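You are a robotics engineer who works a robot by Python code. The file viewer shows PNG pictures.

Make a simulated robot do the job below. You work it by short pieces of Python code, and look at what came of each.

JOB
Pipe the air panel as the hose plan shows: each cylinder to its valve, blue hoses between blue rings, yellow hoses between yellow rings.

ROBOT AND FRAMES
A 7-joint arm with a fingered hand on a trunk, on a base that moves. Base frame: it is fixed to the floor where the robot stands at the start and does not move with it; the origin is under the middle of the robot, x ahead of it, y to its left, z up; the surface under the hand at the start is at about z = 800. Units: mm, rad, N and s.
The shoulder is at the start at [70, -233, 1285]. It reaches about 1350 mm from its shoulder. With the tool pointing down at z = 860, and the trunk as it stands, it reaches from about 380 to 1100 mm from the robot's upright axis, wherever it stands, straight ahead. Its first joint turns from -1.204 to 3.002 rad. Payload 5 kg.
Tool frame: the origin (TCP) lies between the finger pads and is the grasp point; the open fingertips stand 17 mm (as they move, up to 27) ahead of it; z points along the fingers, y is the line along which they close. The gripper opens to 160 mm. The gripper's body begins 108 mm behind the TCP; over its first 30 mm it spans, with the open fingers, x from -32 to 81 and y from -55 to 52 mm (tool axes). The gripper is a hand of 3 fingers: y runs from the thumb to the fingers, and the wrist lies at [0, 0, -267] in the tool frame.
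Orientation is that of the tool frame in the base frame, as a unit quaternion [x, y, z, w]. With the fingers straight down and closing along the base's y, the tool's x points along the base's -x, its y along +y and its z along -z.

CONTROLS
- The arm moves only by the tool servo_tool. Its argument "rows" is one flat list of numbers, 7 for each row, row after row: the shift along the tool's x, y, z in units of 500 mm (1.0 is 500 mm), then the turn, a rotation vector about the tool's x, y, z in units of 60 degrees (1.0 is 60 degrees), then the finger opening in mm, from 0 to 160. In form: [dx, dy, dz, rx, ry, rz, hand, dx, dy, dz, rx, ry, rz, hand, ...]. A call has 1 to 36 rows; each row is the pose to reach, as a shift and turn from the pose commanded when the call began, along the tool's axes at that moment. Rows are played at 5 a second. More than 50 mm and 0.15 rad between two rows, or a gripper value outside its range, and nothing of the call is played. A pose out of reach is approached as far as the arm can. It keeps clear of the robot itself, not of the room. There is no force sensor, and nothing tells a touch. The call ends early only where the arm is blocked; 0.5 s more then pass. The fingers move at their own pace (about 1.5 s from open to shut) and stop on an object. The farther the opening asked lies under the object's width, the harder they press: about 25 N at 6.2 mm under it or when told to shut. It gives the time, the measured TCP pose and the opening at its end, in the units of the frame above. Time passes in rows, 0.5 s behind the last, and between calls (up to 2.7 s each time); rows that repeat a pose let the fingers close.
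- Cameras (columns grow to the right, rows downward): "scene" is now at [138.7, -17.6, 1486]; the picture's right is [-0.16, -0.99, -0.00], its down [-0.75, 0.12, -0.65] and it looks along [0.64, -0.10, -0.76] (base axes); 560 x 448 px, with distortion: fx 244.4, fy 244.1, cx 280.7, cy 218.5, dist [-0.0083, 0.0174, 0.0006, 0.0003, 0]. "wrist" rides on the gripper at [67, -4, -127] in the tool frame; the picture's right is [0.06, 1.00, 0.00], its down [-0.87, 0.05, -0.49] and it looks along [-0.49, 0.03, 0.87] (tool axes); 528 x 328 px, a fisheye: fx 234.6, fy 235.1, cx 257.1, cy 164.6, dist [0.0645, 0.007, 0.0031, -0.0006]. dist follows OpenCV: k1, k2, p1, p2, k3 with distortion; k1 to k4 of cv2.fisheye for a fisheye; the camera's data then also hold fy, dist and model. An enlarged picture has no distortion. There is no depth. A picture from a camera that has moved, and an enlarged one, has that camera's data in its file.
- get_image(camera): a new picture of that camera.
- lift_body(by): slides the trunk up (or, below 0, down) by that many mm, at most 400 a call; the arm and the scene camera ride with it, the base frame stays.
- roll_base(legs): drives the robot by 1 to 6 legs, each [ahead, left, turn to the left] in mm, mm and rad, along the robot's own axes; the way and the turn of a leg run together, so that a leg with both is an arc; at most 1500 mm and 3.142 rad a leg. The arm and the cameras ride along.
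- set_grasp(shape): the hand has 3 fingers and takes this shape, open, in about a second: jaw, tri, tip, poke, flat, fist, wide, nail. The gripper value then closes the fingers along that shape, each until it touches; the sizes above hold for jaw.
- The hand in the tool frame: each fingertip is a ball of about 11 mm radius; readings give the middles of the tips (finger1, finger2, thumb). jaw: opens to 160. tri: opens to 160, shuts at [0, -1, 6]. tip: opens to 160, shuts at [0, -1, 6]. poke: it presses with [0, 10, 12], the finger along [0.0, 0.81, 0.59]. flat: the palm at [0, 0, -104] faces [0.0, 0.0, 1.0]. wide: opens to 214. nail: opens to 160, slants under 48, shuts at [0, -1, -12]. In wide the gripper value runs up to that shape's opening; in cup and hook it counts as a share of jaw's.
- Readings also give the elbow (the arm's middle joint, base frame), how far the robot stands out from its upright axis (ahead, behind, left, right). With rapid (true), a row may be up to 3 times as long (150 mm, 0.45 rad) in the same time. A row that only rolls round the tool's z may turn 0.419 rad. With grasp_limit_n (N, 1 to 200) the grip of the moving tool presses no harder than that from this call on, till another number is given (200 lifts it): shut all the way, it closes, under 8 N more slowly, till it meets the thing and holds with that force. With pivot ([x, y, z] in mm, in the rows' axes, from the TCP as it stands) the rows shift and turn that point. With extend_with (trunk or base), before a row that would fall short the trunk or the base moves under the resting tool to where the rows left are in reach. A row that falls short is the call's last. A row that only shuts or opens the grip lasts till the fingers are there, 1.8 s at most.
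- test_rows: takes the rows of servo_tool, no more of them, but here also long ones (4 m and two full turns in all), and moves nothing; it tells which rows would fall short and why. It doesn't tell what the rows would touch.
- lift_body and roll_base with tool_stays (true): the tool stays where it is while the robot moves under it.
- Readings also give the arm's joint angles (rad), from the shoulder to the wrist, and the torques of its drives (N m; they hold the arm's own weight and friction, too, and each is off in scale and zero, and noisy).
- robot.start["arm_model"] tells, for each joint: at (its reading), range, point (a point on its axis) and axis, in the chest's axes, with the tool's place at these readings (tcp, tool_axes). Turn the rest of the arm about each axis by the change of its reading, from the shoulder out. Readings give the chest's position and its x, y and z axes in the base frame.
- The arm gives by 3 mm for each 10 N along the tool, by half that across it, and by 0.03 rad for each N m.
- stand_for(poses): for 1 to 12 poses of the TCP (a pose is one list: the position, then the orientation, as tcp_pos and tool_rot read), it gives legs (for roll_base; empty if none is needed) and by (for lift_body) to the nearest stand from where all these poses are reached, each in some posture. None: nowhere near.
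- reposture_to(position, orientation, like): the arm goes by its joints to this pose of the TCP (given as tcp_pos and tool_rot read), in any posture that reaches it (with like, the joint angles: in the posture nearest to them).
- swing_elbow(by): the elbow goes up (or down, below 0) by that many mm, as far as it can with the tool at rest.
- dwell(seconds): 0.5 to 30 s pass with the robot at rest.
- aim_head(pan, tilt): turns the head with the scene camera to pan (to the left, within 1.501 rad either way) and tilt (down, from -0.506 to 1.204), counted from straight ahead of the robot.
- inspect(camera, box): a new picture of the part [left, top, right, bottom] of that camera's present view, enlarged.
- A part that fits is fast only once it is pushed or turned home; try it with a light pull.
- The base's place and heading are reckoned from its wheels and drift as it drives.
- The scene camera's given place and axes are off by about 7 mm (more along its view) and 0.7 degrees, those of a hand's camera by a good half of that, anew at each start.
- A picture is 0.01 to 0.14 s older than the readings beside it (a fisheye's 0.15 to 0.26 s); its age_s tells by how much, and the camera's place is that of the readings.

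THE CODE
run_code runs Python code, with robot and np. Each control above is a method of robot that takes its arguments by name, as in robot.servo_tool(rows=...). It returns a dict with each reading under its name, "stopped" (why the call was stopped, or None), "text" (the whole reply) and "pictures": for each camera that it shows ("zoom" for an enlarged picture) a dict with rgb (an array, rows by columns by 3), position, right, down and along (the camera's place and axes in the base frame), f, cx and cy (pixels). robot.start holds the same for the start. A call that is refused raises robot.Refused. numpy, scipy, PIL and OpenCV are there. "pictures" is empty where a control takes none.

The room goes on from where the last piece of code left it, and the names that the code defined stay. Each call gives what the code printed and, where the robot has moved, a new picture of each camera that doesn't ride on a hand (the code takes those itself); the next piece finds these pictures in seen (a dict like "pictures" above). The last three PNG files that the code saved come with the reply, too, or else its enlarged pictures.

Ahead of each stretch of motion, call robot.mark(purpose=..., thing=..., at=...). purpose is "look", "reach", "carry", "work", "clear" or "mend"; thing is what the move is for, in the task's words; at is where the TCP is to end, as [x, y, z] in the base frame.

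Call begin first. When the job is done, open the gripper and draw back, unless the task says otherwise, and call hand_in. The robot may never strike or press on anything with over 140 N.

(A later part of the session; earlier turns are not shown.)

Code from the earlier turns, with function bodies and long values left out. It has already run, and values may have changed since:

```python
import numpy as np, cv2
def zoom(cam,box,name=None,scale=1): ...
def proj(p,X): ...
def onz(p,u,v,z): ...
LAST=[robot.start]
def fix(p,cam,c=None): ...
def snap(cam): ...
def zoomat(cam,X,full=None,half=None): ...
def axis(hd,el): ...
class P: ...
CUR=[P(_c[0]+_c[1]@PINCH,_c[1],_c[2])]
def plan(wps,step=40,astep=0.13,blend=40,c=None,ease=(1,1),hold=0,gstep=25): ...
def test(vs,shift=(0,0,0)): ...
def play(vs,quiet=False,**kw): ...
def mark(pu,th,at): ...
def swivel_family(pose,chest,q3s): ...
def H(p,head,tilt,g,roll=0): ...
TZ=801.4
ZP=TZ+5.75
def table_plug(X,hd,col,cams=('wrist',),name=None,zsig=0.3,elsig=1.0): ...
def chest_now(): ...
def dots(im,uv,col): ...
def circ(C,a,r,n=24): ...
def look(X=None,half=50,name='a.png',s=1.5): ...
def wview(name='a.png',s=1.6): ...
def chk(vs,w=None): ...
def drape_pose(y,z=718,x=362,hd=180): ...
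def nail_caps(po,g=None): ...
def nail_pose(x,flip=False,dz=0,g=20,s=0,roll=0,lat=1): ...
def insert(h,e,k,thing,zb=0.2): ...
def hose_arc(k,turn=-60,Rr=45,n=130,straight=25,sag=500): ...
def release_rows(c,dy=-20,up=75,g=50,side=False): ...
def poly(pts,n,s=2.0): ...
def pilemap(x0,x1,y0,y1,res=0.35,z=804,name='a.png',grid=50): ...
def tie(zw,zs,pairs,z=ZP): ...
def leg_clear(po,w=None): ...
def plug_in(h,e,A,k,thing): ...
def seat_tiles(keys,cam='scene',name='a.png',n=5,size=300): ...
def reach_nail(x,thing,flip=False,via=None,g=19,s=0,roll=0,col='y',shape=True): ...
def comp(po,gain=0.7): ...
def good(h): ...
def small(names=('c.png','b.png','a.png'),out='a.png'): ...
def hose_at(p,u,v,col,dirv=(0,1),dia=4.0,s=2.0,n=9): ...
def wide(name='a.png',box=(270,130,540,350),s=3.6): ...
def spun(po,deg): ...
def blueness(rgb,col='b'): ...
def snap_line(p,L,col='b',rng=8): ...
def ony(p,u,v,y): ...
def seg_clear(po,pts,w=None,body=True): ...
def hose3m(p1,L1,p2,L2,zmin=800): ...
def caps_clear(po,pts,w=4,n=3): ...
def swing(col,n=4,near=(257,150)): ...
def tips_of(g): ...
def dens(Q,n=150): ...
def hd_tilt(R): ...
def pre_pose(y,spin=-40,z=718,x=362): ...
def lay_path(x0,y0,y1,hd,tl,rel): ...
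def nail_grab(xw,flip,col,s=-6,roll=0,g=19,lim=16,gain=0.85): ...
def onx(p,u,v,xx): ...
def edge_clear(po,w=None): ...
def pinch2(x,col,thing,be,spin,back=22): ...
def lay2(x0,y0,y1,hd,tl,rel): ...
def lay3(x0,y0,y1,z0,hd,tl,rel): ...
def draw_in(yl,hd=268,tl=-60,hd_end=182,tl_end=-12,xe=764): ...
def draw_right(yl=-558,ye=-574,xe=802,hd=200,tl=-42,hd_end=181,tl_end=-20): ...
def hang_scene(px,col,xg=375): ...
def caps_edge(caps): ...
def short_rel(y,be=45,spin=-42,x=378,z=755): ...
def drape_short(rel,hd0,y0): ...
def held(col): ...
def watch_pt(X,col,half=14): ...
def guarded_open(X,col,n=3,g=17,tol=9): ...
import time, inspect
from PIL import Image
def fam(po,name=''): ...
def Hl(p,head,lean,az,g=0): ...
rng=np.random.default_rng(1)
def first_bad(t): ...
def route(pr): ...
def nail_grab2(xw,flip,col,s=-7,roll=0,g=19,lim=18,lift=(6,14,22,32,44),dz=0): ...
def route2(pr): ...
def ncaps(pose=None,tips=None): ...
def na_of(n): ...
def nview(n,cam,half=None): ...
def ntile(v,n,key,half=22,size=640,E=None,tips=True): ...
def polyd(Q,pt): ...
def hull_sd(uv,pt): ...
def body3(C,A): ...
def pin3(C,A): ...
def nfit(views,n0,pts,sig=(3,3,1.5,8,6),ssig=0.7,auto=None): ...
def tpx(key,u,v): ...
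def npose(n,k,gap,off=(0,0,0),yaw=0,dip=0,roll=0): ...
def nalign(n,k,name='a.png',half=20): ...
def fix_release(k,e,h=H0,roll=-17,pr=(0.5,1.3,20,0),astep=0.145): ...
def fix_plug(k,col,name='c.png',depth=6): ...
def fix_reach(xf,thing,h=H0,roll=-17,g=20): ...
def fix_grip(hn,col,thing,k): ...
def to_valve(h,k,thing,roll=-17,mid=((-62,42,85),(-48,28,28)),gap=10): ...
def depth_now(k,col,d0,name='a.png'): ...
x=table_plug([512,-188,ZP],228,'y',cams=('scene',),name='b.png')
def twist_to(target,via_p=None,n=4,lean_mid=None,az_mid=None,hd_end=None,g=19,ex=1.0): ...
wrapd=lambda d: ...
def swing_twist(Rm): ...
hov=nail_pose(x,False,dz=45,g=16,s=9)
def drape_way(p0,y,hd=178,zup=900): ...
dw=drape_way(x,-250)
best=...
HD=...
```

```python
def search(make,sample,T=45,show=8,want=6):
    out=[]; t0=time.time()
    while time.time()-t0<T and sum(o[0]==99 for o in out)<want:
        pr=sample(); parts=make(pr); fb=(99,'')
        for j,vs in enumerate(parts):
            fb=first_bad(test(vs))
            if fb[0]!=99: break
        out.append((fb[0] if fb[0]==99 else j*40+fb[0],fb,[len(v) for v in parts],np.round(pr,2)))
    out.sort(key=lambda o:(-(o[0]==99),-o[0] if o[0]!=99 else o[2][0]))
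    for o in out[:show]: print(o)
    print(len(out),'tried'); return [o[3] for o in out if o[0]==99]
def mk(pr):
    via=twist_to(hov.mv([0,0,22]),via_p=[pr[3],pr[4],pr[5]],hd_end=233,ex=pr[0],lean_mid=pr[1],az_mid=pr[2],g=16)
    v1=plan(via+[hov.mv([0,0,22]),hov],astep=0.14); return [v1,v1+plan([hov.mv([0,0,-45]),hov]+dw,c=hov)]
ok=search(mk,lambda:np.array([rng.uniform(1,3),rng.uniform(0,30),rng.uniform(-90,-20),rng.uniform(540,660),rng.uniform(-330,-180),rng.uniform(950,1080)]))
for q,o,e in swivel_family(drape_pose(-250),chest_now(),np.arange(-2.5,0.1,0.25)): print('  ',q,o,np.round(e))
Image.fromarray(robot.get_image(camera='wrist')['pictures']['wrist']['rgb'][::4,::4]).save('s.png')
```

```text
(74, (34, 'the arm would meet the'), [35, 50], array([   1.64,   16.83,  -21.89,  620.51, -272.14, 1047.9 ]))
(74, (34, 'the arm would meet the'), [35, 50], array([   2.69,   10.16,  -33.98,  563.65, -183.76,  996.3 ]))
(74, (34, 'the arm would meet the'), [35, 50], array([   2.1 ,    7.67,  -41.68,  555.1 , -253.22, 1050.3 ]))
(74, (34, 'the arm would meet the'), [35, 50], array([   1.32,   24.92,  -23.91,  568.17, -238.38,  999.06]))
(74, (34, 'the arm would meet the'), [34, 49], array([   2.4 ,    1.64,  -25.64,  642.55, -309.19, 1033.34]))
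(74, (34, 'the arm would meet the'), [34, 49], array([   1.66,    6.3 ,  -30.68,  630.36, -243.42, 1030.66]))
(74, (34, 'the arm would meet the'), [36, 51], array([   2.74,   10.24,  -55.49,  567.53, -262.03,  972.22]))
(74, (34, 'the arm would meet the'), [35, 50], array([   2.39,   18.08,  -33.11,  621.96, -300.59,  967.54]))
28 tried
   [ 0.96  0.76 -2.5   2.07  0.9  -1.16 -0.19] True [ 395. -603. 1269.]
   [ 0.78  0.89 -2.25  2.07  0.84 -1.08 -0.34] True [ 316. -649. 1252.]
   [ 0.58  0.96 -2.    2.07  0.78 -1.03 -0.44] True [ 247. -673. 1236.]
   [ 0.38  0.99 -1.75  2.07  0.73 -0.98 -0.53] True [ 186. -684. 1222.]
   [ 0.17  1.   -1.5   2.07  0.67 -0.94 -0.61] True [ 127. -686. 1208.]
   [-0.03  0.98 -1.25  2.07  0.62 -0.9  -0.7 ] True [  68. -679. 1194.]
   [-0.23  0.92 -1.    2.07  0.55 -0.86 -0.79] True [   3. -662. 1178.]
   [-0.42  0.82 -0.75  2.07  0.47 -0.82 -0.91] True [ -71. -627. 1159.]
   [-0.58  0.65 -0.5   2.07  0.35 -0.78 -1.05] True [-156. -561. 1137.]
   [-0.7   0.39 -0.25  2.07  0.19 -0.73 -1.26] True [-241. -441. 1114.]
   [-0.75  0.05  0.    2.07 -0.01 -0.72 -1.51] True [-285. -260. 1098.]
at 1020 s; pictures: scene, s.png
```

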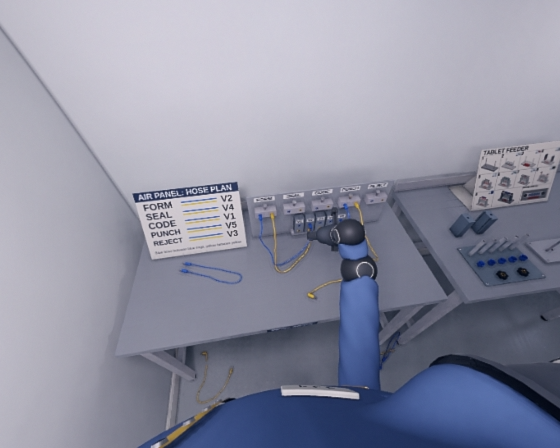

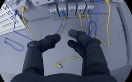

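```python
via=twist_to(hov.mv([0,0,22]),via_p=[570,-220,980],hd_end=233,ex=2,lean_mid=10,az_mid=-32,g=16)
v1=plan(via+[hov.mv([0,0,22]),hov],astep=0.14)
for y in(-250,-280):
  for sp in(0,-15,-30,-45):
    e_=pre_pose(y,sp); hd=hd_tilt(e_.R)[0]
    dw=[H([450,(y-188)/2,900],(233+hd)/2,0,0),H([385,y,860],hd,-8,0),H([368,y,790],hd,-20,0),e_]
    print(y,sp,np.round(hd_tilt(e_.R)),np.round(swing_twist(e_.R)),test(v1+plan([hov.mv([0,0,-45]),hov]+dw,c=hov))[:120])
  for hd,tl in((200,-35),(210,-35),(180,-25),(195,-28)):
    dw=[H([450,(y-188)/2,900],(233+hd)/2,0,0),H([385,y,860],hd,-8,0),H([368,y,790],hd,-18,0),H([362,y,718],hd,tl,0)]
    print(y,hd,tl,test(v1+plan([hov.mv([0,0,-45]),hov]+dw,c=hov))[:120],round(edge_clear(dw[-1],10)))
Image.fromarray(robot.get_image(camera='wrist')['pictures']['wrist']['rgb'][::4,::4]).save('s.png')
```

```text
-250 0 [146. -28.  16.] [150.  33.   0.] every row is in reach
-250 -15 [161. -28.  16.] [165.  33.  16.] every row is in reach
-250 -30 [175. -28.  17.] [-180.   33.   32.] would fall short: row 33, 34, 35, 36 (row 33: the arm would meet the robot's body; short by 31.0 mm and 0.122 rad; anoth
-250 -45 [190. -28.  17.] [-165.   34.   47.] would fall short: row 33, 34, 35, 36 (row 33: the arm would meet the robot's body; short by 29.0 mm and 0.14 rad; anothe
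-250 200 -35 would fall short: row 33, 34, 35, 36 (row 33: the arm would meet the robot's body; short by 10.0 mm and 0.017 rad; anoth 44
-250 210 -35 would fall short: row 33, 34, 35, 36 (row 33: the arm would meet the robot's body; short by 25.0 mm and 0.105 rad; anoth 34
-250 180 -25 would fall short: row 34, 35, 36 (row 34: the arm would meet the robot's body; short by 38.0 mm and 0.087 rad; another p 40
-250 195 -28 would fall short: row 33, 34, 35, 36 (row 33: the arm would meet the robot's body; short by 9.0 mm and 0.017 rad; anothe 44
-280 0 [146. -28.  16.] [150.  33.   0.] every row is in reach
-280 -15 [161. -28.  16.] [165.  33.  16.] every row is in reach
-280 -30 [175. -28.  17.] [-180.   33.   32.] would fall short: row 33, 34, 35, 36 (row 33: the arm would meet the robot's body; short by 36.0 mm and 0.14 rad; anothe
-280 -45 [190. -28.  17.] [-165.   34.   47.] would fall short: row 33, 34, 35, 36 (row 33: the arm would meet the robot's body; short by 38.0 mm and 0.157 rad; anoth
-280 200 -35 would fall short: row 33, 34, 35, 36 (row 33: the arm would meet the robot's body; short by 10.0 mm and 0.017 rad; anoth 44
-280 210 -35 would fall short: row 33, 34, 35, 36 (row 33: the arm would meet the robot's body; short by 28.0 mm and 0.105 rad; anoth 34
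-280 180 -25 would fall short: row 34, 35, 36 (row 34: the arm would meet the robot's body; short by 28.0 mm and 0.07 rad; another po 40
-280 195 -28 would fall short: row 33, 34, 35, 36 (row 33: the arm would meet the robot's body; short by 9.0 mm and 0.017 rad; anothe 44
at 1020 s; pictures: scene, s.png
```

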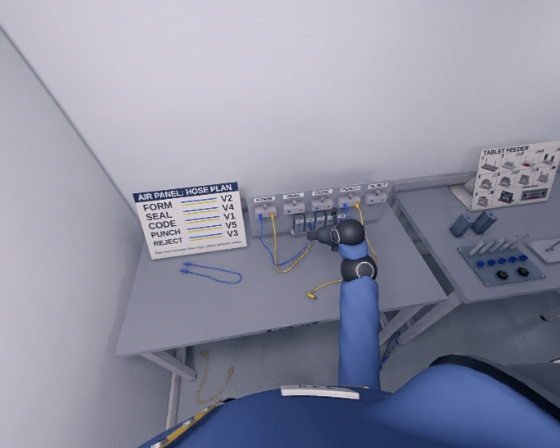

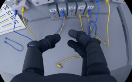

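```python
xw=reach_nail(x,'yellow hose for SEAL',False,via=via,g=16,s=9,col='y'); HD=[233]; print(xw)
pilemap(420,830,-520,-120,res=0.5,name='c.png');
```

```text
n 36 face 142 edge 26 wrist 213 q [-0.13 -0.28  0.25  2.07 -0.69 -1.95 -2.14] every row is in reach
t 1030.2 n 36 pinch [ 505.67 -195.87  847.51] err [-0.59 -0.95  1.61] [-0.1  -0.   -0.19] w 15.7 q [-0.19 -0.04 -0.02  2.09 -0.14 -1.91 -2.34] elb [   2. -205.  977.] 
[[15.5, 18.8, -11.1], [-15.5, 19.1, -11.1], [0.0, -20.1, -12.9]]
plug [ 511.83 -188.95  807.6   233.35    6.49] [41] 1.11
[ 512.43 -188.15  807.6   233.35    6.49]
at 1030 s; pictures: scene, b.png, a.png, c.png
```

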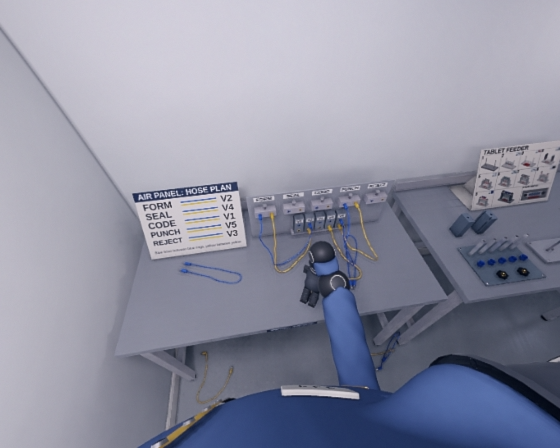

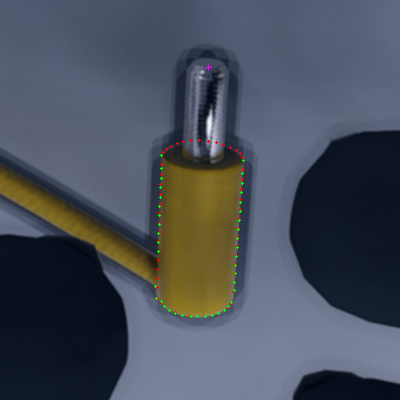

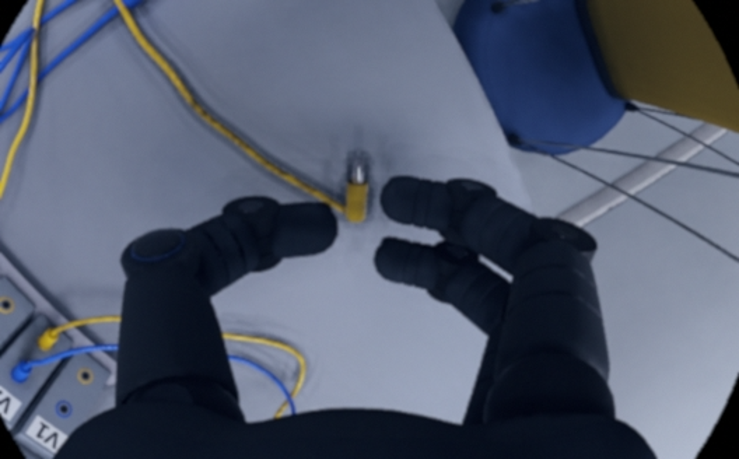

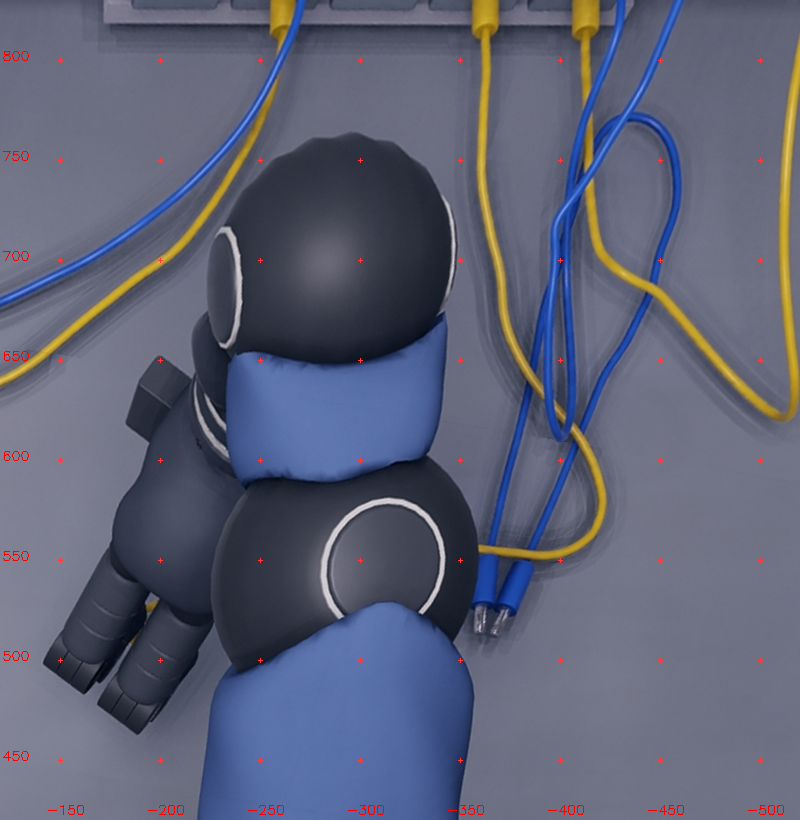

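```python
nail_grab2(xw,False,'y',s=8.5,roll=0,g=16,lim=16,lift=(5,12,20,30))
held('y'); wview('a.png',1.4)
```

```text
off [-0.92  1.1   1.83] w 15.7
w 0.9 [[15.1, 9.7, -10.0], [-15.8, 12.3, -11.3], [0.4, -13.9, -12.9]]
held frac 0.09 w 0.9
at 1035 s; pictures: scene, b.png, a.png
```

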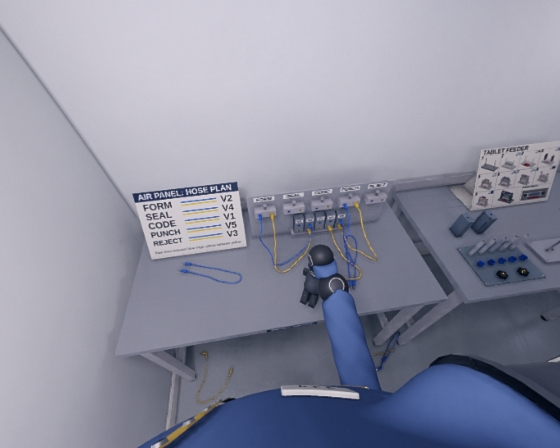

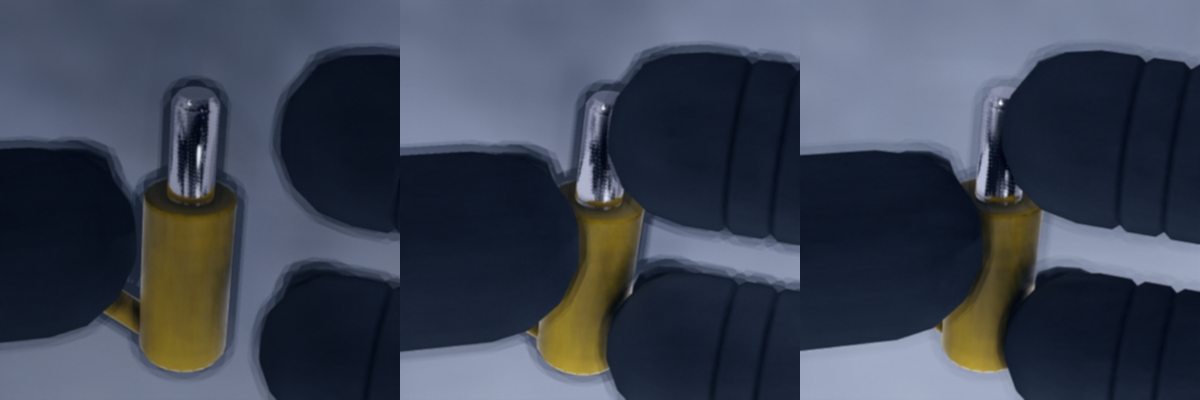

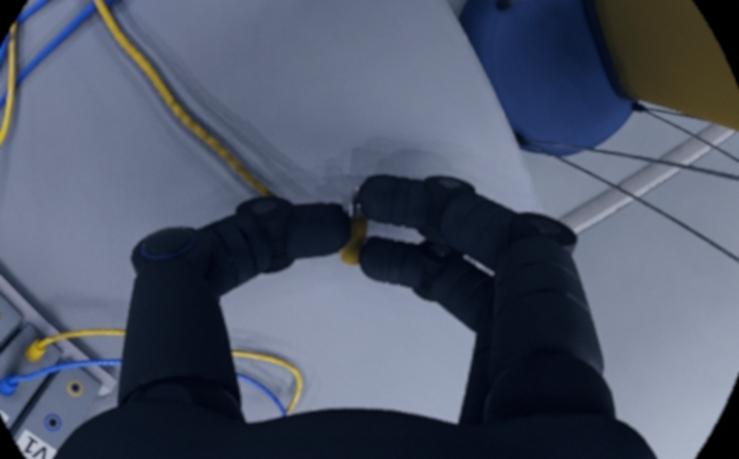

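```python
y=-255; e_=pre_pose(y,-10)
dw=[H([470,-200,890],205,0,0),H([385,y+10,862],165,-8,0),H([368,y,790],158,-20,0),e_]
vs=plan(dw,astep=0.14,hold=1)
if chk(vs,5):
    mark('carry','yellow hose for SEAL',e_); play(vs); held('y'); wview('a.png',1.4); pilemap(380,830,-520,-120,res=0.55,name='b.png')
```

```text
n 16 face 245 edge 11 wrist 191 q [-0.7   0.44 -0.21  2.07 -0.02 -0.73 -0.7 ] every row is in reach
t 1040.0 n 16 pinch [ 362.03 -256.78  718.02] err [ 0.03 -1.78  0.02] [0.02 0.05 0.15] w 0.4 q [-0.66  0.59 -0.37  2.08  0.11 -0.73 -0.61] elb [-192. -535. 1141.] 
held frac 0.10 w 0.4
at 1040 s; pictures: scene, a.png, b.png
```

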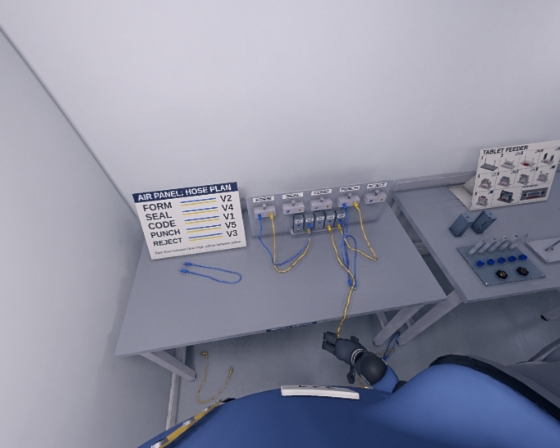

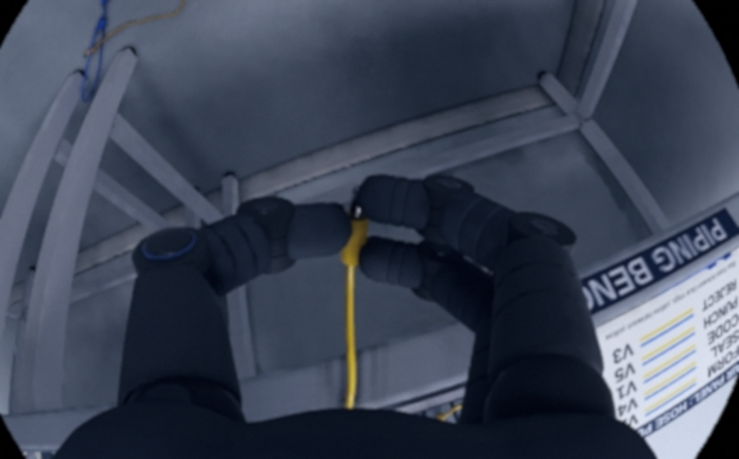

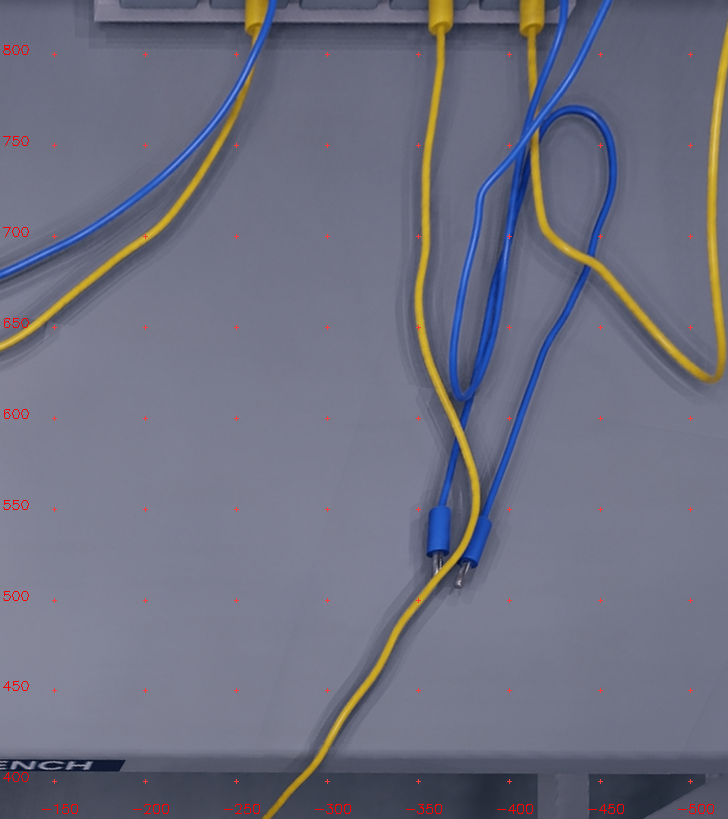

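```python
t_=CUR[0].mv([0,62,-11]); vs=plan([t_],step=20,hold=1)
if chk(vs,5):
    mark('carry','yellow hose for SEAL',t_); play(vs); held('y'); wview('a.png',1.2); pilemap(380,830,-520,-120,res=0.55,name='b.png')
```

```text
n 7 face 412 edge 30 wrist 184 q [-0.61  0.48 -0.45  2.05  0.22 -0.77 -0.76] every row is in reach
t 1041.7 n 7 pinch [ 361.84 -194.64  706.49] err [-0.16 -1.64 -0.51] [ 0.15  0.1  -0.  ] w 0.4 q [-0.61  0.49 -0.45  2.05  0.23 -0.76 -0.76] elb [-193. -482. 1106.] 
held frac 0.10 w 0.4
at 1042 s; pictures: scene, a.png, b.png
```

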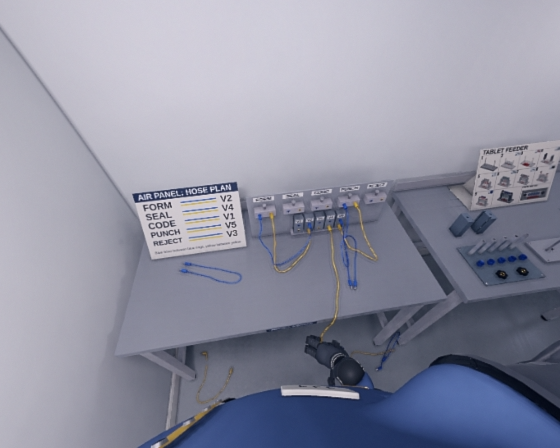

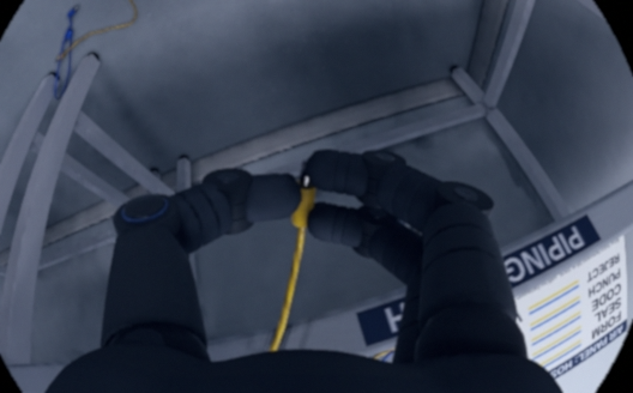

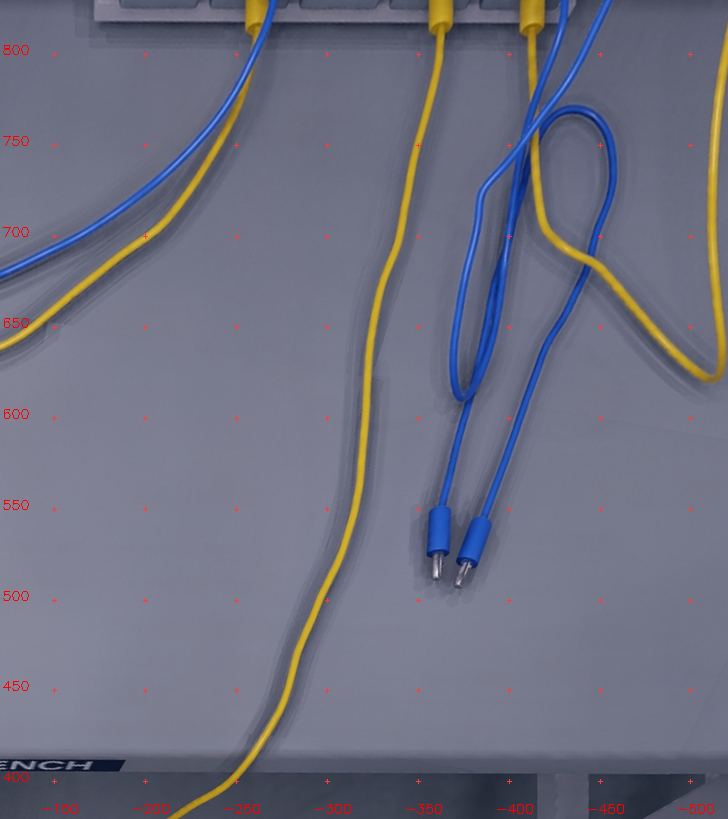

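```python
xl=table_plug([538,-361,ZP],178,'b',cams=('scene',),name='b.png'); xr=table_plug([532,-381,ZP],160,'b',cams=('scene',),name='c.png')
c=CUR[0]; land=H([581,-359,TZ+0.3],-2,0,20); hv=land.mv([0,0,40])
def mk(pr):
    W=[c.mv([-14,-5,8],g=34),P([335,-225,790],Hl([0,0,0],140,30,pr[0]*0.5).R,24),Hl([390,-280,880],95,pr[1],pr[0],20),Hl([490,-330,905],45,pr[2],pr[0],20),Hl([560,-355,885],10,pr[2]*0.3,pr[0],20),hv]
    return [[c.mv([0,0,0],g=26)]+plan(W,c=c.mv([0,0,0],g=26),astep=0.14,hold=1)]
ok=search(mk,lambda:np.array([rng.uniform(-30,30),rng.uniform(10,35),rng.uniform(0,25)]),T=30,want=4)
if ok:
    vs=mk(ok[0])[0]; print('edge',[round(edge_clear(v)) for v in vs])
    print(test(vs[::2]+[land,land.mv([0,-27,0])]))
```

```text
plug [ 535.97 -360.03  807.48  176.72    1.49] [48] 0.48
plug [ 530.25 -379.3   807.48  159.13    1.4 ] [48] 0.49
(99, (99, ''), [25], array([-14.28,  22.5 ,   7.44]))
(99, (99, ''), [25], array([-11.08,  23.17,   6.29]))
(99, (99, ''), [25], array([-19.06,  17.44,  17.16]))
(99, (99, ''), [26], array([-12.21,  31.11,  23.69]))
(19, (19, 'joint 5, 7 at its end '), [26], array([25.66, 14.03, 22.15]))
(19, (19, 'joint 5, 7 at its end '), [26], array([13.78, 15.61, 20.93]))
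(18, (18, 'joint 5, 7 at its end '), [25], array([ 7.83, 24.68, 17.7 ]))
(18, (18, 'joint 5, 7 at its end '), [26], array([20.64, 14.92, 13.92]))
26 tried
edge [33, 35, 32, 34, 35, 33, 33, 40, 48, 60, 63, 63, 65, 69, 74, 79, 81, 79, 75, 71, 65, 48, 31, 22, 22]
every row is in reach
at 1042 s; pictures: scene, b.png, c.png
```

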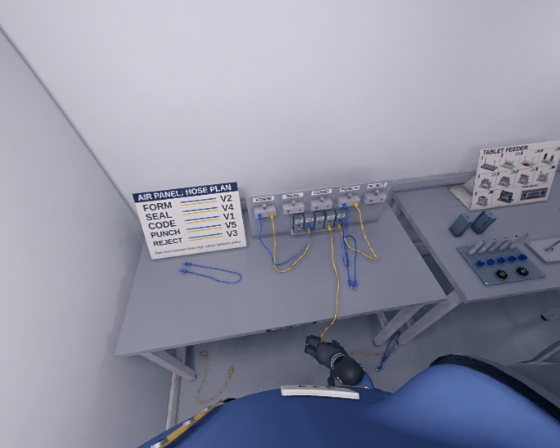

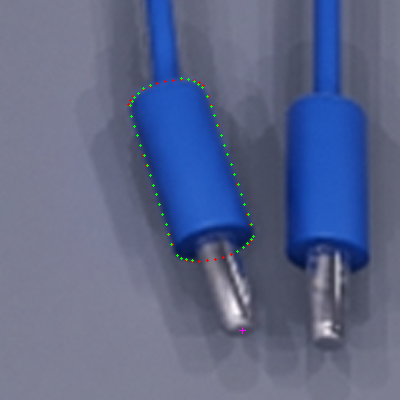

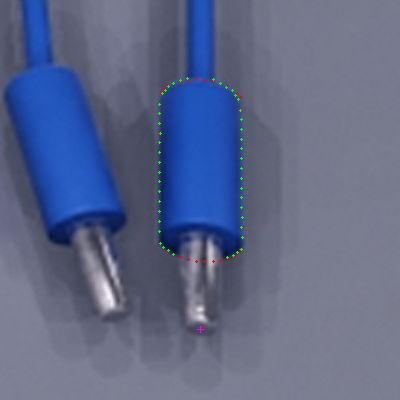

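```python
land=H([582,-365,TZ+0.3],-15,0,20); hv=land.mv([0,0,40])
vs=mk([-14,22,8])[0]; assert chk(vs,20)
mark('clear','yellow hose for SEAL',vs[6]); play(vs[:1],grasp_limit_n=18,quiet=True)
mark('reach','blue hose for V4',land); play(vs[1:]); HD=[-15]
Wf=fix(snap('wrist'),'wrist'); z=fix(zoomat('wrist',land.p,half=80),'wrist'); im=(255*(z['rgb']/255.)**0.7).astype(np.uint8).copy()
for t in LAST[0]['fingertips']:
    X=land.p+land.R@np.array(t); X[2]=TZ+3; dots(im,proj(z,circ(X,np.array([0,0,1.]),9,24)),(255,0,0))
Image.fromarray(im).resize((900,900*im.shape[0]//im.shape[1]),Image.BICUBIC).save('a.png')
```

```text
n 27 face 139 edge 22 wrist 184 q [ 0.01  0.35 -0.21  1.87  0.98 -1.99  1.11] every row is in reach
t 1050.1 n 26 pinch [ 581.51 -365.53  841.55] err [-0.49 -0.53 -0.15] [-0.12 -0.19  0.12] w 20.3 q [-0.01  0.34 -0.19  1.9   0.93 -1.98  1.14] elb [ 104. -414. 1005.]
at 1050 s; pictures: scene, a.png
```

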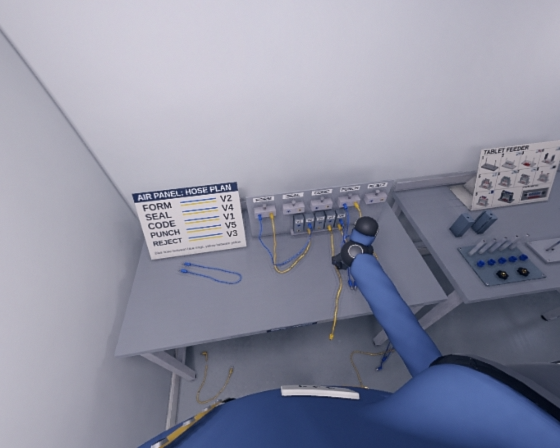

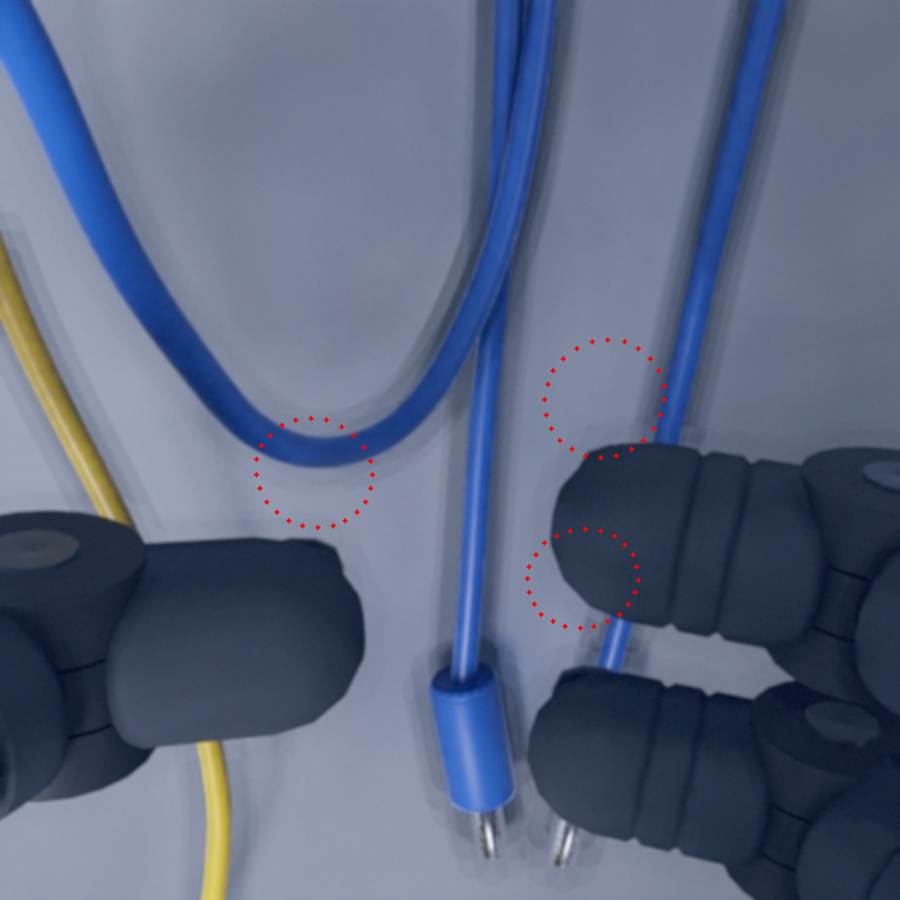

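```python
yt=land.R[:,1]; l2=land.mv(-5*yt+[0,0,1.0]); ps=l2.mv(yt*27+[-4,0,0],g=42)
hov=nail_pose(xl,True,dz=30,g=19,s=-8,roll=5)
vs=plan([l2.mv([0,0,14]),l2],step=16,blend=6)+plan([ps],c=l2,step=10,gstep=8,hold=1)+plan([ps.mv(-6*yt+[0,0,16],g=36),hov.mv([8,-3,0]),hov],c=ps,step=18,blend=10,gstep=10,hold=1)
t=test(vs); print(len(vs),t,hd_tilt(hov.R),min(min(a[2],b[2])-r for a,b,r in nail_caps(hov)[:6])-TZ,min(min(a[2],b[2])-r for a,b,r in nail_caps(hov)[6:])-TZ); assert t.startswith('every')
mark('work','blue hose for V4',ps); play(vs); mark('reach','blue hose for V4',hov.mv([0,0,-30]))
xw=table_plug(xl[:3],xl[3],'b',name='b.png'); wview('a.png',1.5)
```

```text
17 every row is in reach (np.float64(356.7235252879468), np.float64(-2.4848083448933725e-17), np.float64(-5.000000000000002)) 29.977508676074308 33.5857564258273
t 1054.0 n 17 pinch [ 543.02 -362.22  831.82] err [-0.88 -0.73 -0.04] [-0.11 -0.07 -0.27] w 19.3 q [-0.08  0.25 -0.06  1.95  0.92 -1.98  0.84] elb [  62. -371.  991.] 
plug [ 537.47 -358.51  807.44  176.66   -1.29] [43] 0.98
at 1054 s; pictures: scene, b.png, a.png
```

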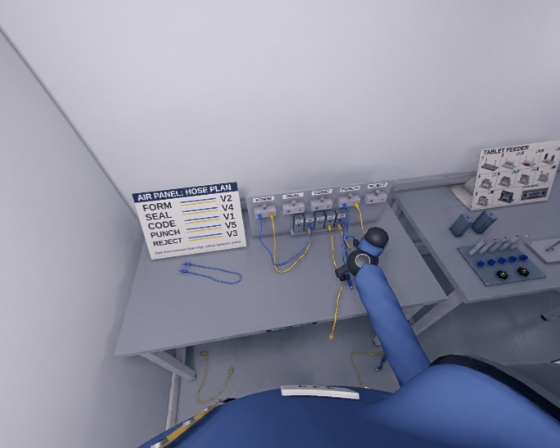

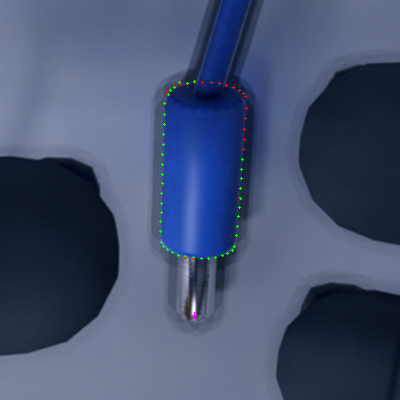

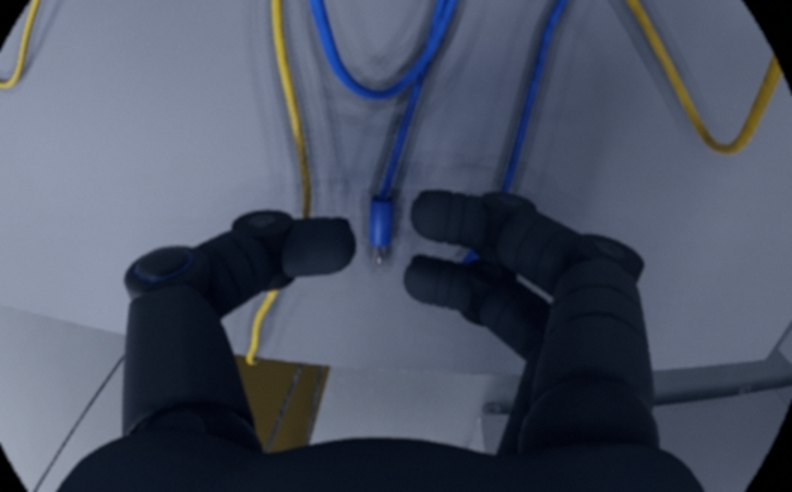

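```python
Wf=fix(snap('wrist'),'wrist')
for nm,u,v,z_ in(('right hose',510,190,805),('right plug',470,258,811),('yellow',305,215,804),('yellow',272,292,804),('yellow',295,130,804)): print(nm,onz(Wf,u/1.5,v/1.5,z_))
z=zoom('wrist',[180,110,370,220]); Image.fromarray((255*(z['rgb']/255.)**0.6).astype(np.uint8)).resize((950,950*z['rgb'].shape[0]//z['rgb'].shape[1]),Image.BICUBIC).save('a.png')
look(np.array([540,-370,810]),16,'b.png',1.4)
```

```text
right hose [ 556.09 -421.92  805.  ]
right plug [ 520.08 -404.97  811.  ]
yellow [ 537.9  -317.57  804.  ]
yellow [ 485.29 -289.72  804.  ]
yellow [ 582.94 -316.6   804.  ]
at 1054 s; pictures: a.png, b.png
```

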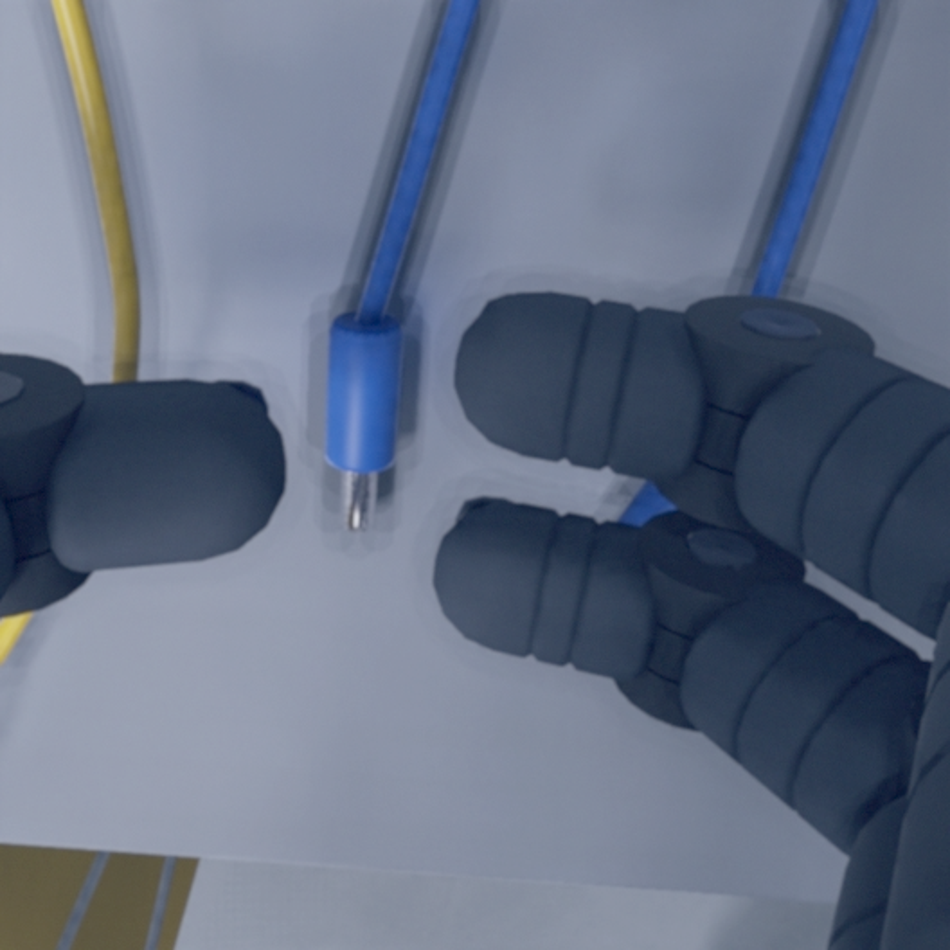

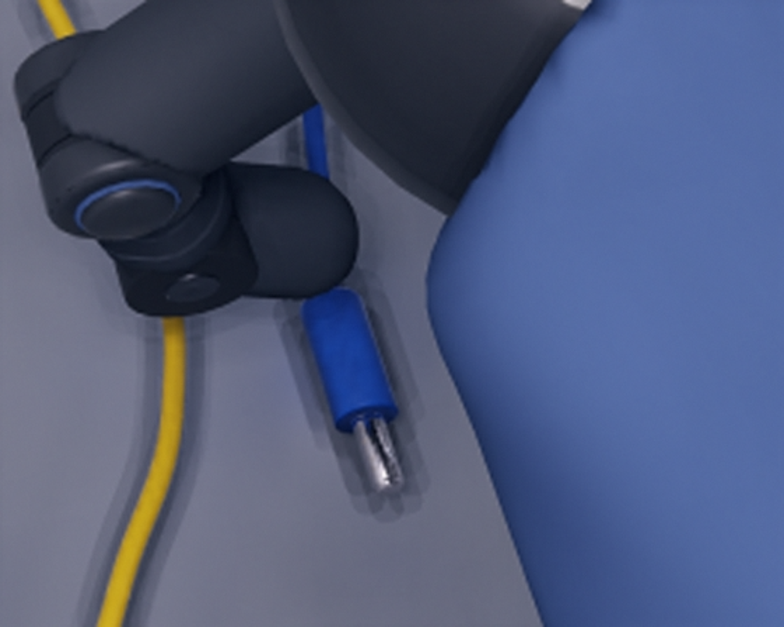

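```python
xw[:3]+=axis(xw[3],0)*0.6
nail_grab2(xw,True,'b',s=-8,roll=-3,g=18,lim=18,lift=(5,11,18))
held('b'); wview('a.png',1.4)
```

```text
off [-0.75  0.57 -1.19] w 18.4
w 0.3 [[15.0, 6.8, -11.9], [-15.7, 11.4, -10.8], [0.0, -13.8, -13.6]]
held frac 0.12 w 0.3
at 1059 s; pictures: scene, b.png, a.png
```

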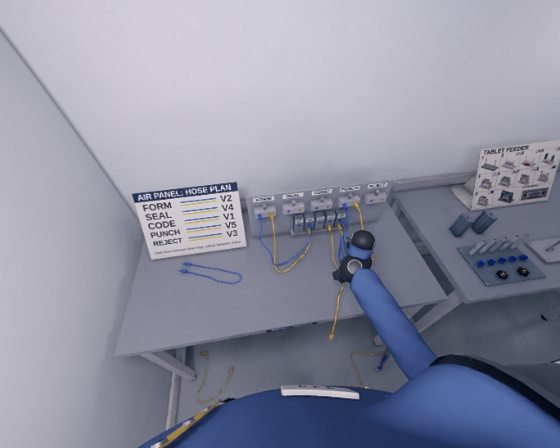

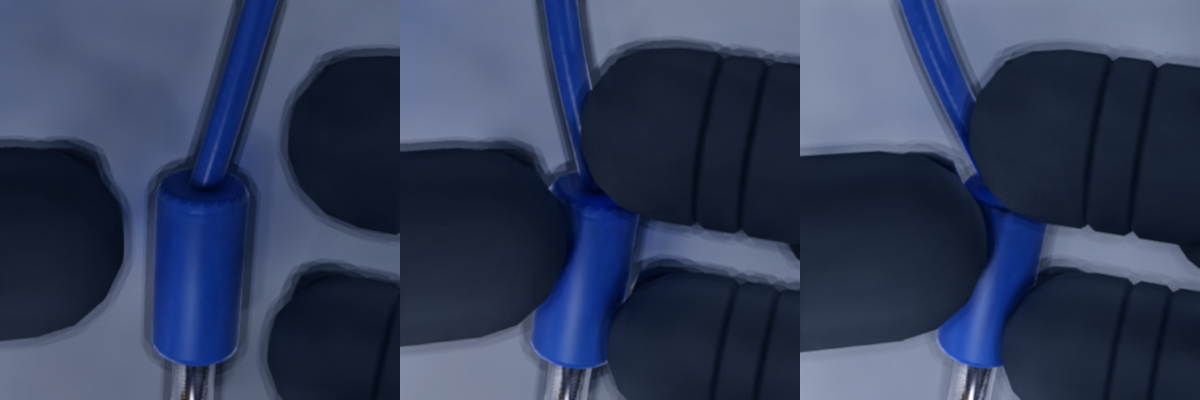

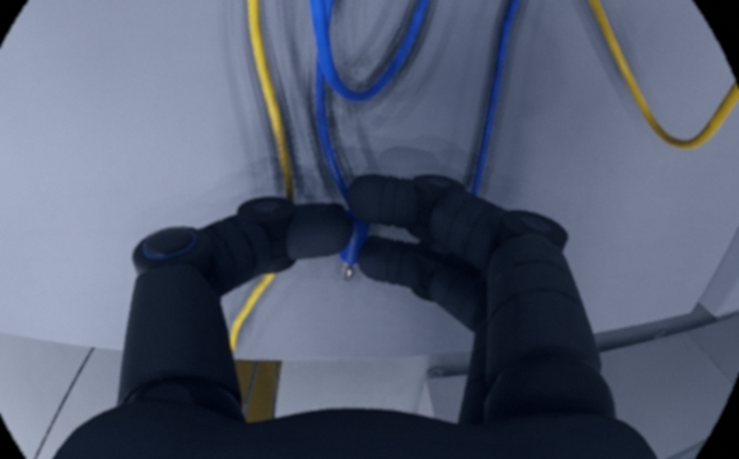

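```python
FX=H([742,-321,990],185,0,0); c=CUR[0]
def mk(pr):
    x2,y2,l2,a2,l3,a3,x4,l4,a4,h3=pr
    W=[Hl([430,-395,850],10,l2*0.5,a2),Hl([x2,y2,920],35,l2,a2),Hl([(x2+x4)/2,-560,1130],h3,l3,a3),Hl([x4,-600,1350],165,l4,a4)]
    W2=[Hl([510,-590,1335],180,l4*0.7,a4),Hl([600,-500,1245],186,l4*0.4,a4),Hl([690,-380,1080],186,l4*0.15,a4),FX]
    v1=plan(W,astep=0.14); return [v1,v1+plan(W2,c=W[-1],astep=0.14,hold=2)]
ok=search(mk,lambda:np.array([rng.uniform(320,380),rng.uniform(-540,-440),rng.uniform(0,35),rng.uniform(-90,10),rng.uniform(10,55),rng.uniform(-90,10),rng.uniform(400,500),rng.uniform(10,50),rng.uniform(-70,0),rng.uniform(70,130)]),T=55,want=4)
Image.fromarray(robot.get_image(camera='wrist')['pictures']['wrist']['rgb'][::4,::4]).save('s.png')
```

```text
(17, (17, 'the arm would meet the'), [28, 47], array([ 373.72, -529.89,   10.83,   -4.08,   41.09,    3.35,  484.87,   18.44,  -40.71,  129.33]))
(17, (17, 'joint 4, 6 at its end '), [27, 46], array([ 339.6 , -490.02,    6.11,  -41.94,   32.32,  -59.43,  480.43,   30.21,  -28.38,  127.13]))
(16, (16, 'joint 4, 6 at its end '), [27, 46], array([ 342.89, -495.89,   11.3 ,   -1.39,   30.49,  -13.54,  458.25,   26.1 ,  -63.8 ,  121.38]))
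(16, (16, 'joint 4 at its end (1 '), [28, 47], array([ 353.95, -522.28,   26.71,    3.04,   32.41,  -38.2 ,  473.86,   45.75,  -63.56,  115.21]))
(15, (15, 'joint 4 at its end (1 '), [28, 48], array([ 336.75, -535.32,    8.34,  -47.89,   48.62,    1.9 ,  402.06,   28.4 ,  -22.16,  115.14]))
(15, (15, 'the arm would meet the'), [27, 46], array([ 347.32, -520.18,   17.35,    3.7 ,   46.98,  -14.86,  494.25,   46.87,  -31.29,  111.5 ]))
(15, (15, 'joint 4 at its end (1 '), [26, 45], array([ 366.68, -481.72,    8.32,   -9.71,   33.15,  -31.47,  490.77,   37.01,  -61.83,  111.67]))
(15, (15, 'joint 4 at its end (1 '), [27, 46], array([ 350.33, -536.45,   23.4 ,  -57.49,   49.59,  -76.92,  407.44,   25.82,  -58.92,  103.  ]))
76 tried
at 1060 s; pictures: scene, s.png
```

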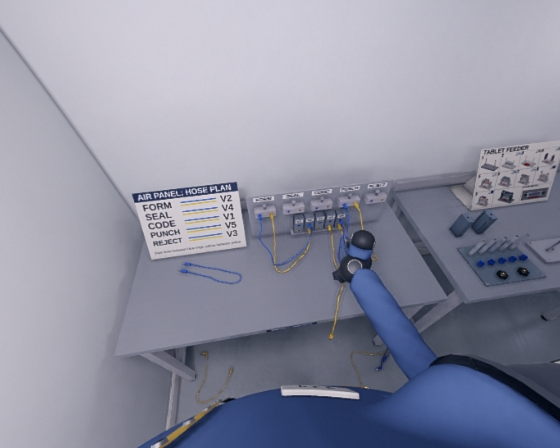

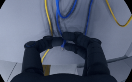

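```python
ch=chest_now(); print(LAST[0]['joint angles'])
for nm,po in(('pull',Hl([350,-520,910],40,20,-30)),('pull2',Hl([380,-600,930],60,25,-30)),('mid',Hl([450,-650,1130],120,20,-40)),('top',Hl([500,-620,1350],170,10,-40))):
    print(nm,np.round(po.p))
    for q,o,e in swivel_family(po,ch,np.arange(-2.4,0.5,0.4)): print('  ',q,o,np.round(e))
def mk(pr):
    x2,y2,l2,a2,l3,a3,x4,l4,a4,h3,y3=pr
    W=[Hl([430,-395,850],10,l2*0.5,a2),Hl([x2,y2,920],45,l2,a2),Hl([(x2+x4)/2+20,y3,1130],h3,l3,a3),Hl([x4,y3+20,1350],170,l4,a4)]
    W2=[Hl([x4+20,y3+60,1325],180,l4*0.7,a4),Hl([610,-500,1235],186,l4*0.4,a4),Hl([690,-380,1080],186,l4*0.15,a4),FX]
    v1=plan(W,astep=0.14); return [v1,v1+plan(W2,c=W[-1],astep=0.14,hold=2)]
ok=search(mk,lambda:np.array([rng.uniform(340,400),rng.uniform(-600,-500),rng.uniform(0,30),rng.uniform(-70,20),rng.uniform(0,35),rng.uniform(-70,10),rng.uniform(470,530),rng.uniform(0,25),rng.uniform(-70,0),rng.uniform(90,150),rng.uniform(-690,-630)]),T=50,want=4)
Image.fromarray(robot.get_image(camera='wrist')['pictures']['wrist']['rgb'][::4,::4]).save('s.png')
```

```text
[-0.082, 0.346, -0.213, 1.939, 0.881, -1.916, 1.03]
pull [ 350. -520.  910.]
   [ 1.34  1.62 -2.4   2.35 -0.33 -0.9   2.6 ] True [  59. -797. 1510.]
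   [ 0.93  1.61 -2.    2.34 -0.31 -0.9   2.62] True [  70. -797. 1515.]
   [ 0.52  1.6  -1.6   2.34 -0.3  -0.89  2.62] True [  76. -797. 1519.]
   [ 0.12  1.6  -1.2   2.34 -0.3  -0.89  2.63] True [  83. -797. 1522.]
   [-0.29  1.62 -0.8   2.34 -0.28 -0.89  2.64] True [  92. -797. 1527.]
   [-0.72  1.66 -0.4   2.34 -0.25 -0.89  2.67] True [ 116. -795. 1539.]
   [-0.95  1.32 -0.    2.34 -0.47 -0.97  2.5 ] False [ 121. -795. 1521.]
   [-1.43  1.49  0.4   2.34 -0.35 -0.9   2.58] True [  40. -795. 1497.]
pull2 [ 380. -600.  930.]
   [ 1.45  1.76 -2.4   2.27 -0.31 -0.8   2.08] True [ -16. -791. 1518.]
   [ 1.    1.71 -2.    2.27 -0.25 -0.79  2.13] True [  24. -796. 1546.]
   [ 0.56  1.69 -1.6   2.27 -0.21 -0.79  2.17] True [  50. -796. 1562.]
   [ 0.13  1.7  -1.2   2.27 -0.17 -0.78  2.2 ] True [  76. -796. 1577.]
   [-0.32  1.75 -0.8   2.27 -0.12 -0.78  2.24] True [ 115. -792. 1596.]
   [-0.97  2.08 -0.4   2.27  0.14 -0.78  2.45] True [ 300. -733. 1656.]
   [-1.08  1.68 -0.    2.27 -0.21 -0.9   2.3 ] False [ -32. -772. 1402.]
   [-1.14  1.09  0.4   2.27 -0.53 -0.86  1.91] True [-140. -740. 1402.]
mid [ 450. -650. 1130.]
   [ 2.3   2.13 -2.4   2.33 -1.5  -0.68  1.32] True [-120. -723. 1329.]
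   [ 1.66  1.92 -2.    2.33 -1.15 -0.56  1.35] True [ -90. -774. 1506.]
   [ 1.14  1.88 -1.6   2.33 -0.98 -0.5   1.39] True [ -56. -781. 1591.]
   [ 0.63  1.91 -1.2   2.33 -0.83 -0.46  1.43] True [ -12. -776. 1667.]
   [ 0.03  2.07 -0.8   2.33 -0.56 -0.39  1.52] True [  85. -741. 1782.]
   [-0.66  2.47 -0.4   2.34 -0.21 -0.43  1.89] False [ 196. -735. 1760.]
   [-0.27  1.27 -0.    2.35 -1.53 -0.75  1.76] False [ 126. -793. 1569.]
   [-0.47  0.87  0.4   2.34  1.38 -2.27 -1.64] False [ -10. -775. 1400.]
top [ 500. -620. 1350.]
   [ 2.78  1.9  -2.4   2.24  1.17 -2.95 -2.47] True [  38. -774. 1381.]
   [ 2.26  1.79 -2.    2.24  1.36 -3.02 -2.49] True [   8. -790. 1467.]
   [ 1.79  1.77 -1.6   2.24  1.46 -3.06 -2.5 ] True [  -5. -792. 1519.]
   [ 1.33  1.79 -1.2   2.24  1.57 -3.1  -2.5 ] True [ -13. -791. 1570.]
   [ 0.82  1.87 -0.8   2.24 -1.41  0.03  0.64] True [ -18. -779. 1651.]
   [ 0.18  2.21 -0.4   2.25 -0.98  0.21  0.78] False [  44. -783. 1660.]
   [ 0.04  1.81 -0.    2.25 -1.42  0.04  0.87] False [ 127. -789. 1461.]
   [ 0.48  0.61  0.4   2.23  0.31 -2.78 -2.12] False [ 155. -719. 1263.]
(22, (22, 'joint 6 at its end (1 '), [28, 46], array([ 389.6 , -586.98,    8.26,  -29.01,   32.79,  -40.63,  503.49,    0.2 ,  -65.85,  134.28, -659.23]))
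(21, (21, 'joint 6 at its end (1 '), [27, 45], array([ 343.15, -579.92,   12.3 ,  -34.94,   34.33,  -63.13,  480.62,   15.83,  -62.14,  127.06, -652.14]))
(20, (20, 'joint 6 at its end (1 '), [26, 44], array([ 375.48, -508.92,    8.06,   -2.77,   33.24,  -40.7 ,  516.45,   24.81,  -52.94,  122.87, -637.49]))
(20, (20, 'joint 6 at its end (1 '), [28, 46], array([ 348.29, -592.42,   19.15,  -16.54,   31.73,  -17.34,  524.42,   13.05,  -26.17,  139.4 , -665.25]))
(20, (20, 'joint 6 at its end (1 '), [27, 45], array([ 349.15, -510.32,    7.27,  -51.41,   31.01,  -24.24,  511.82,   22.44,  -16.45,  135.27, -669.76]))
(19, (19, 'joint 6 at its end (1 '), [28, 47], array([ 345.36, -548.97,   19.63,  -55.39,   24.37,  -17.26,  497.53,   19.86,  -69.78,  145.71, -684.54]))
(19, (19, 'joint 6 at its end (1 '), [27, 46], array([ 346.69, -599.23,    6.18,  -24.75,   29.77,  -42.81,  475.25,   24.66,  -22.23,  106.98, -676.33]))
(19, (19, 'joint 6 at its end (1 '), [26, 45], array([ 373.56, -551.4 ,   25.75,  -65.56,   32.75,  -63.24,  472.89,   24.04,  -58.65,  117.72, -668.13]))
75 tried
at 1060 s; pictures: scene, s.png
```

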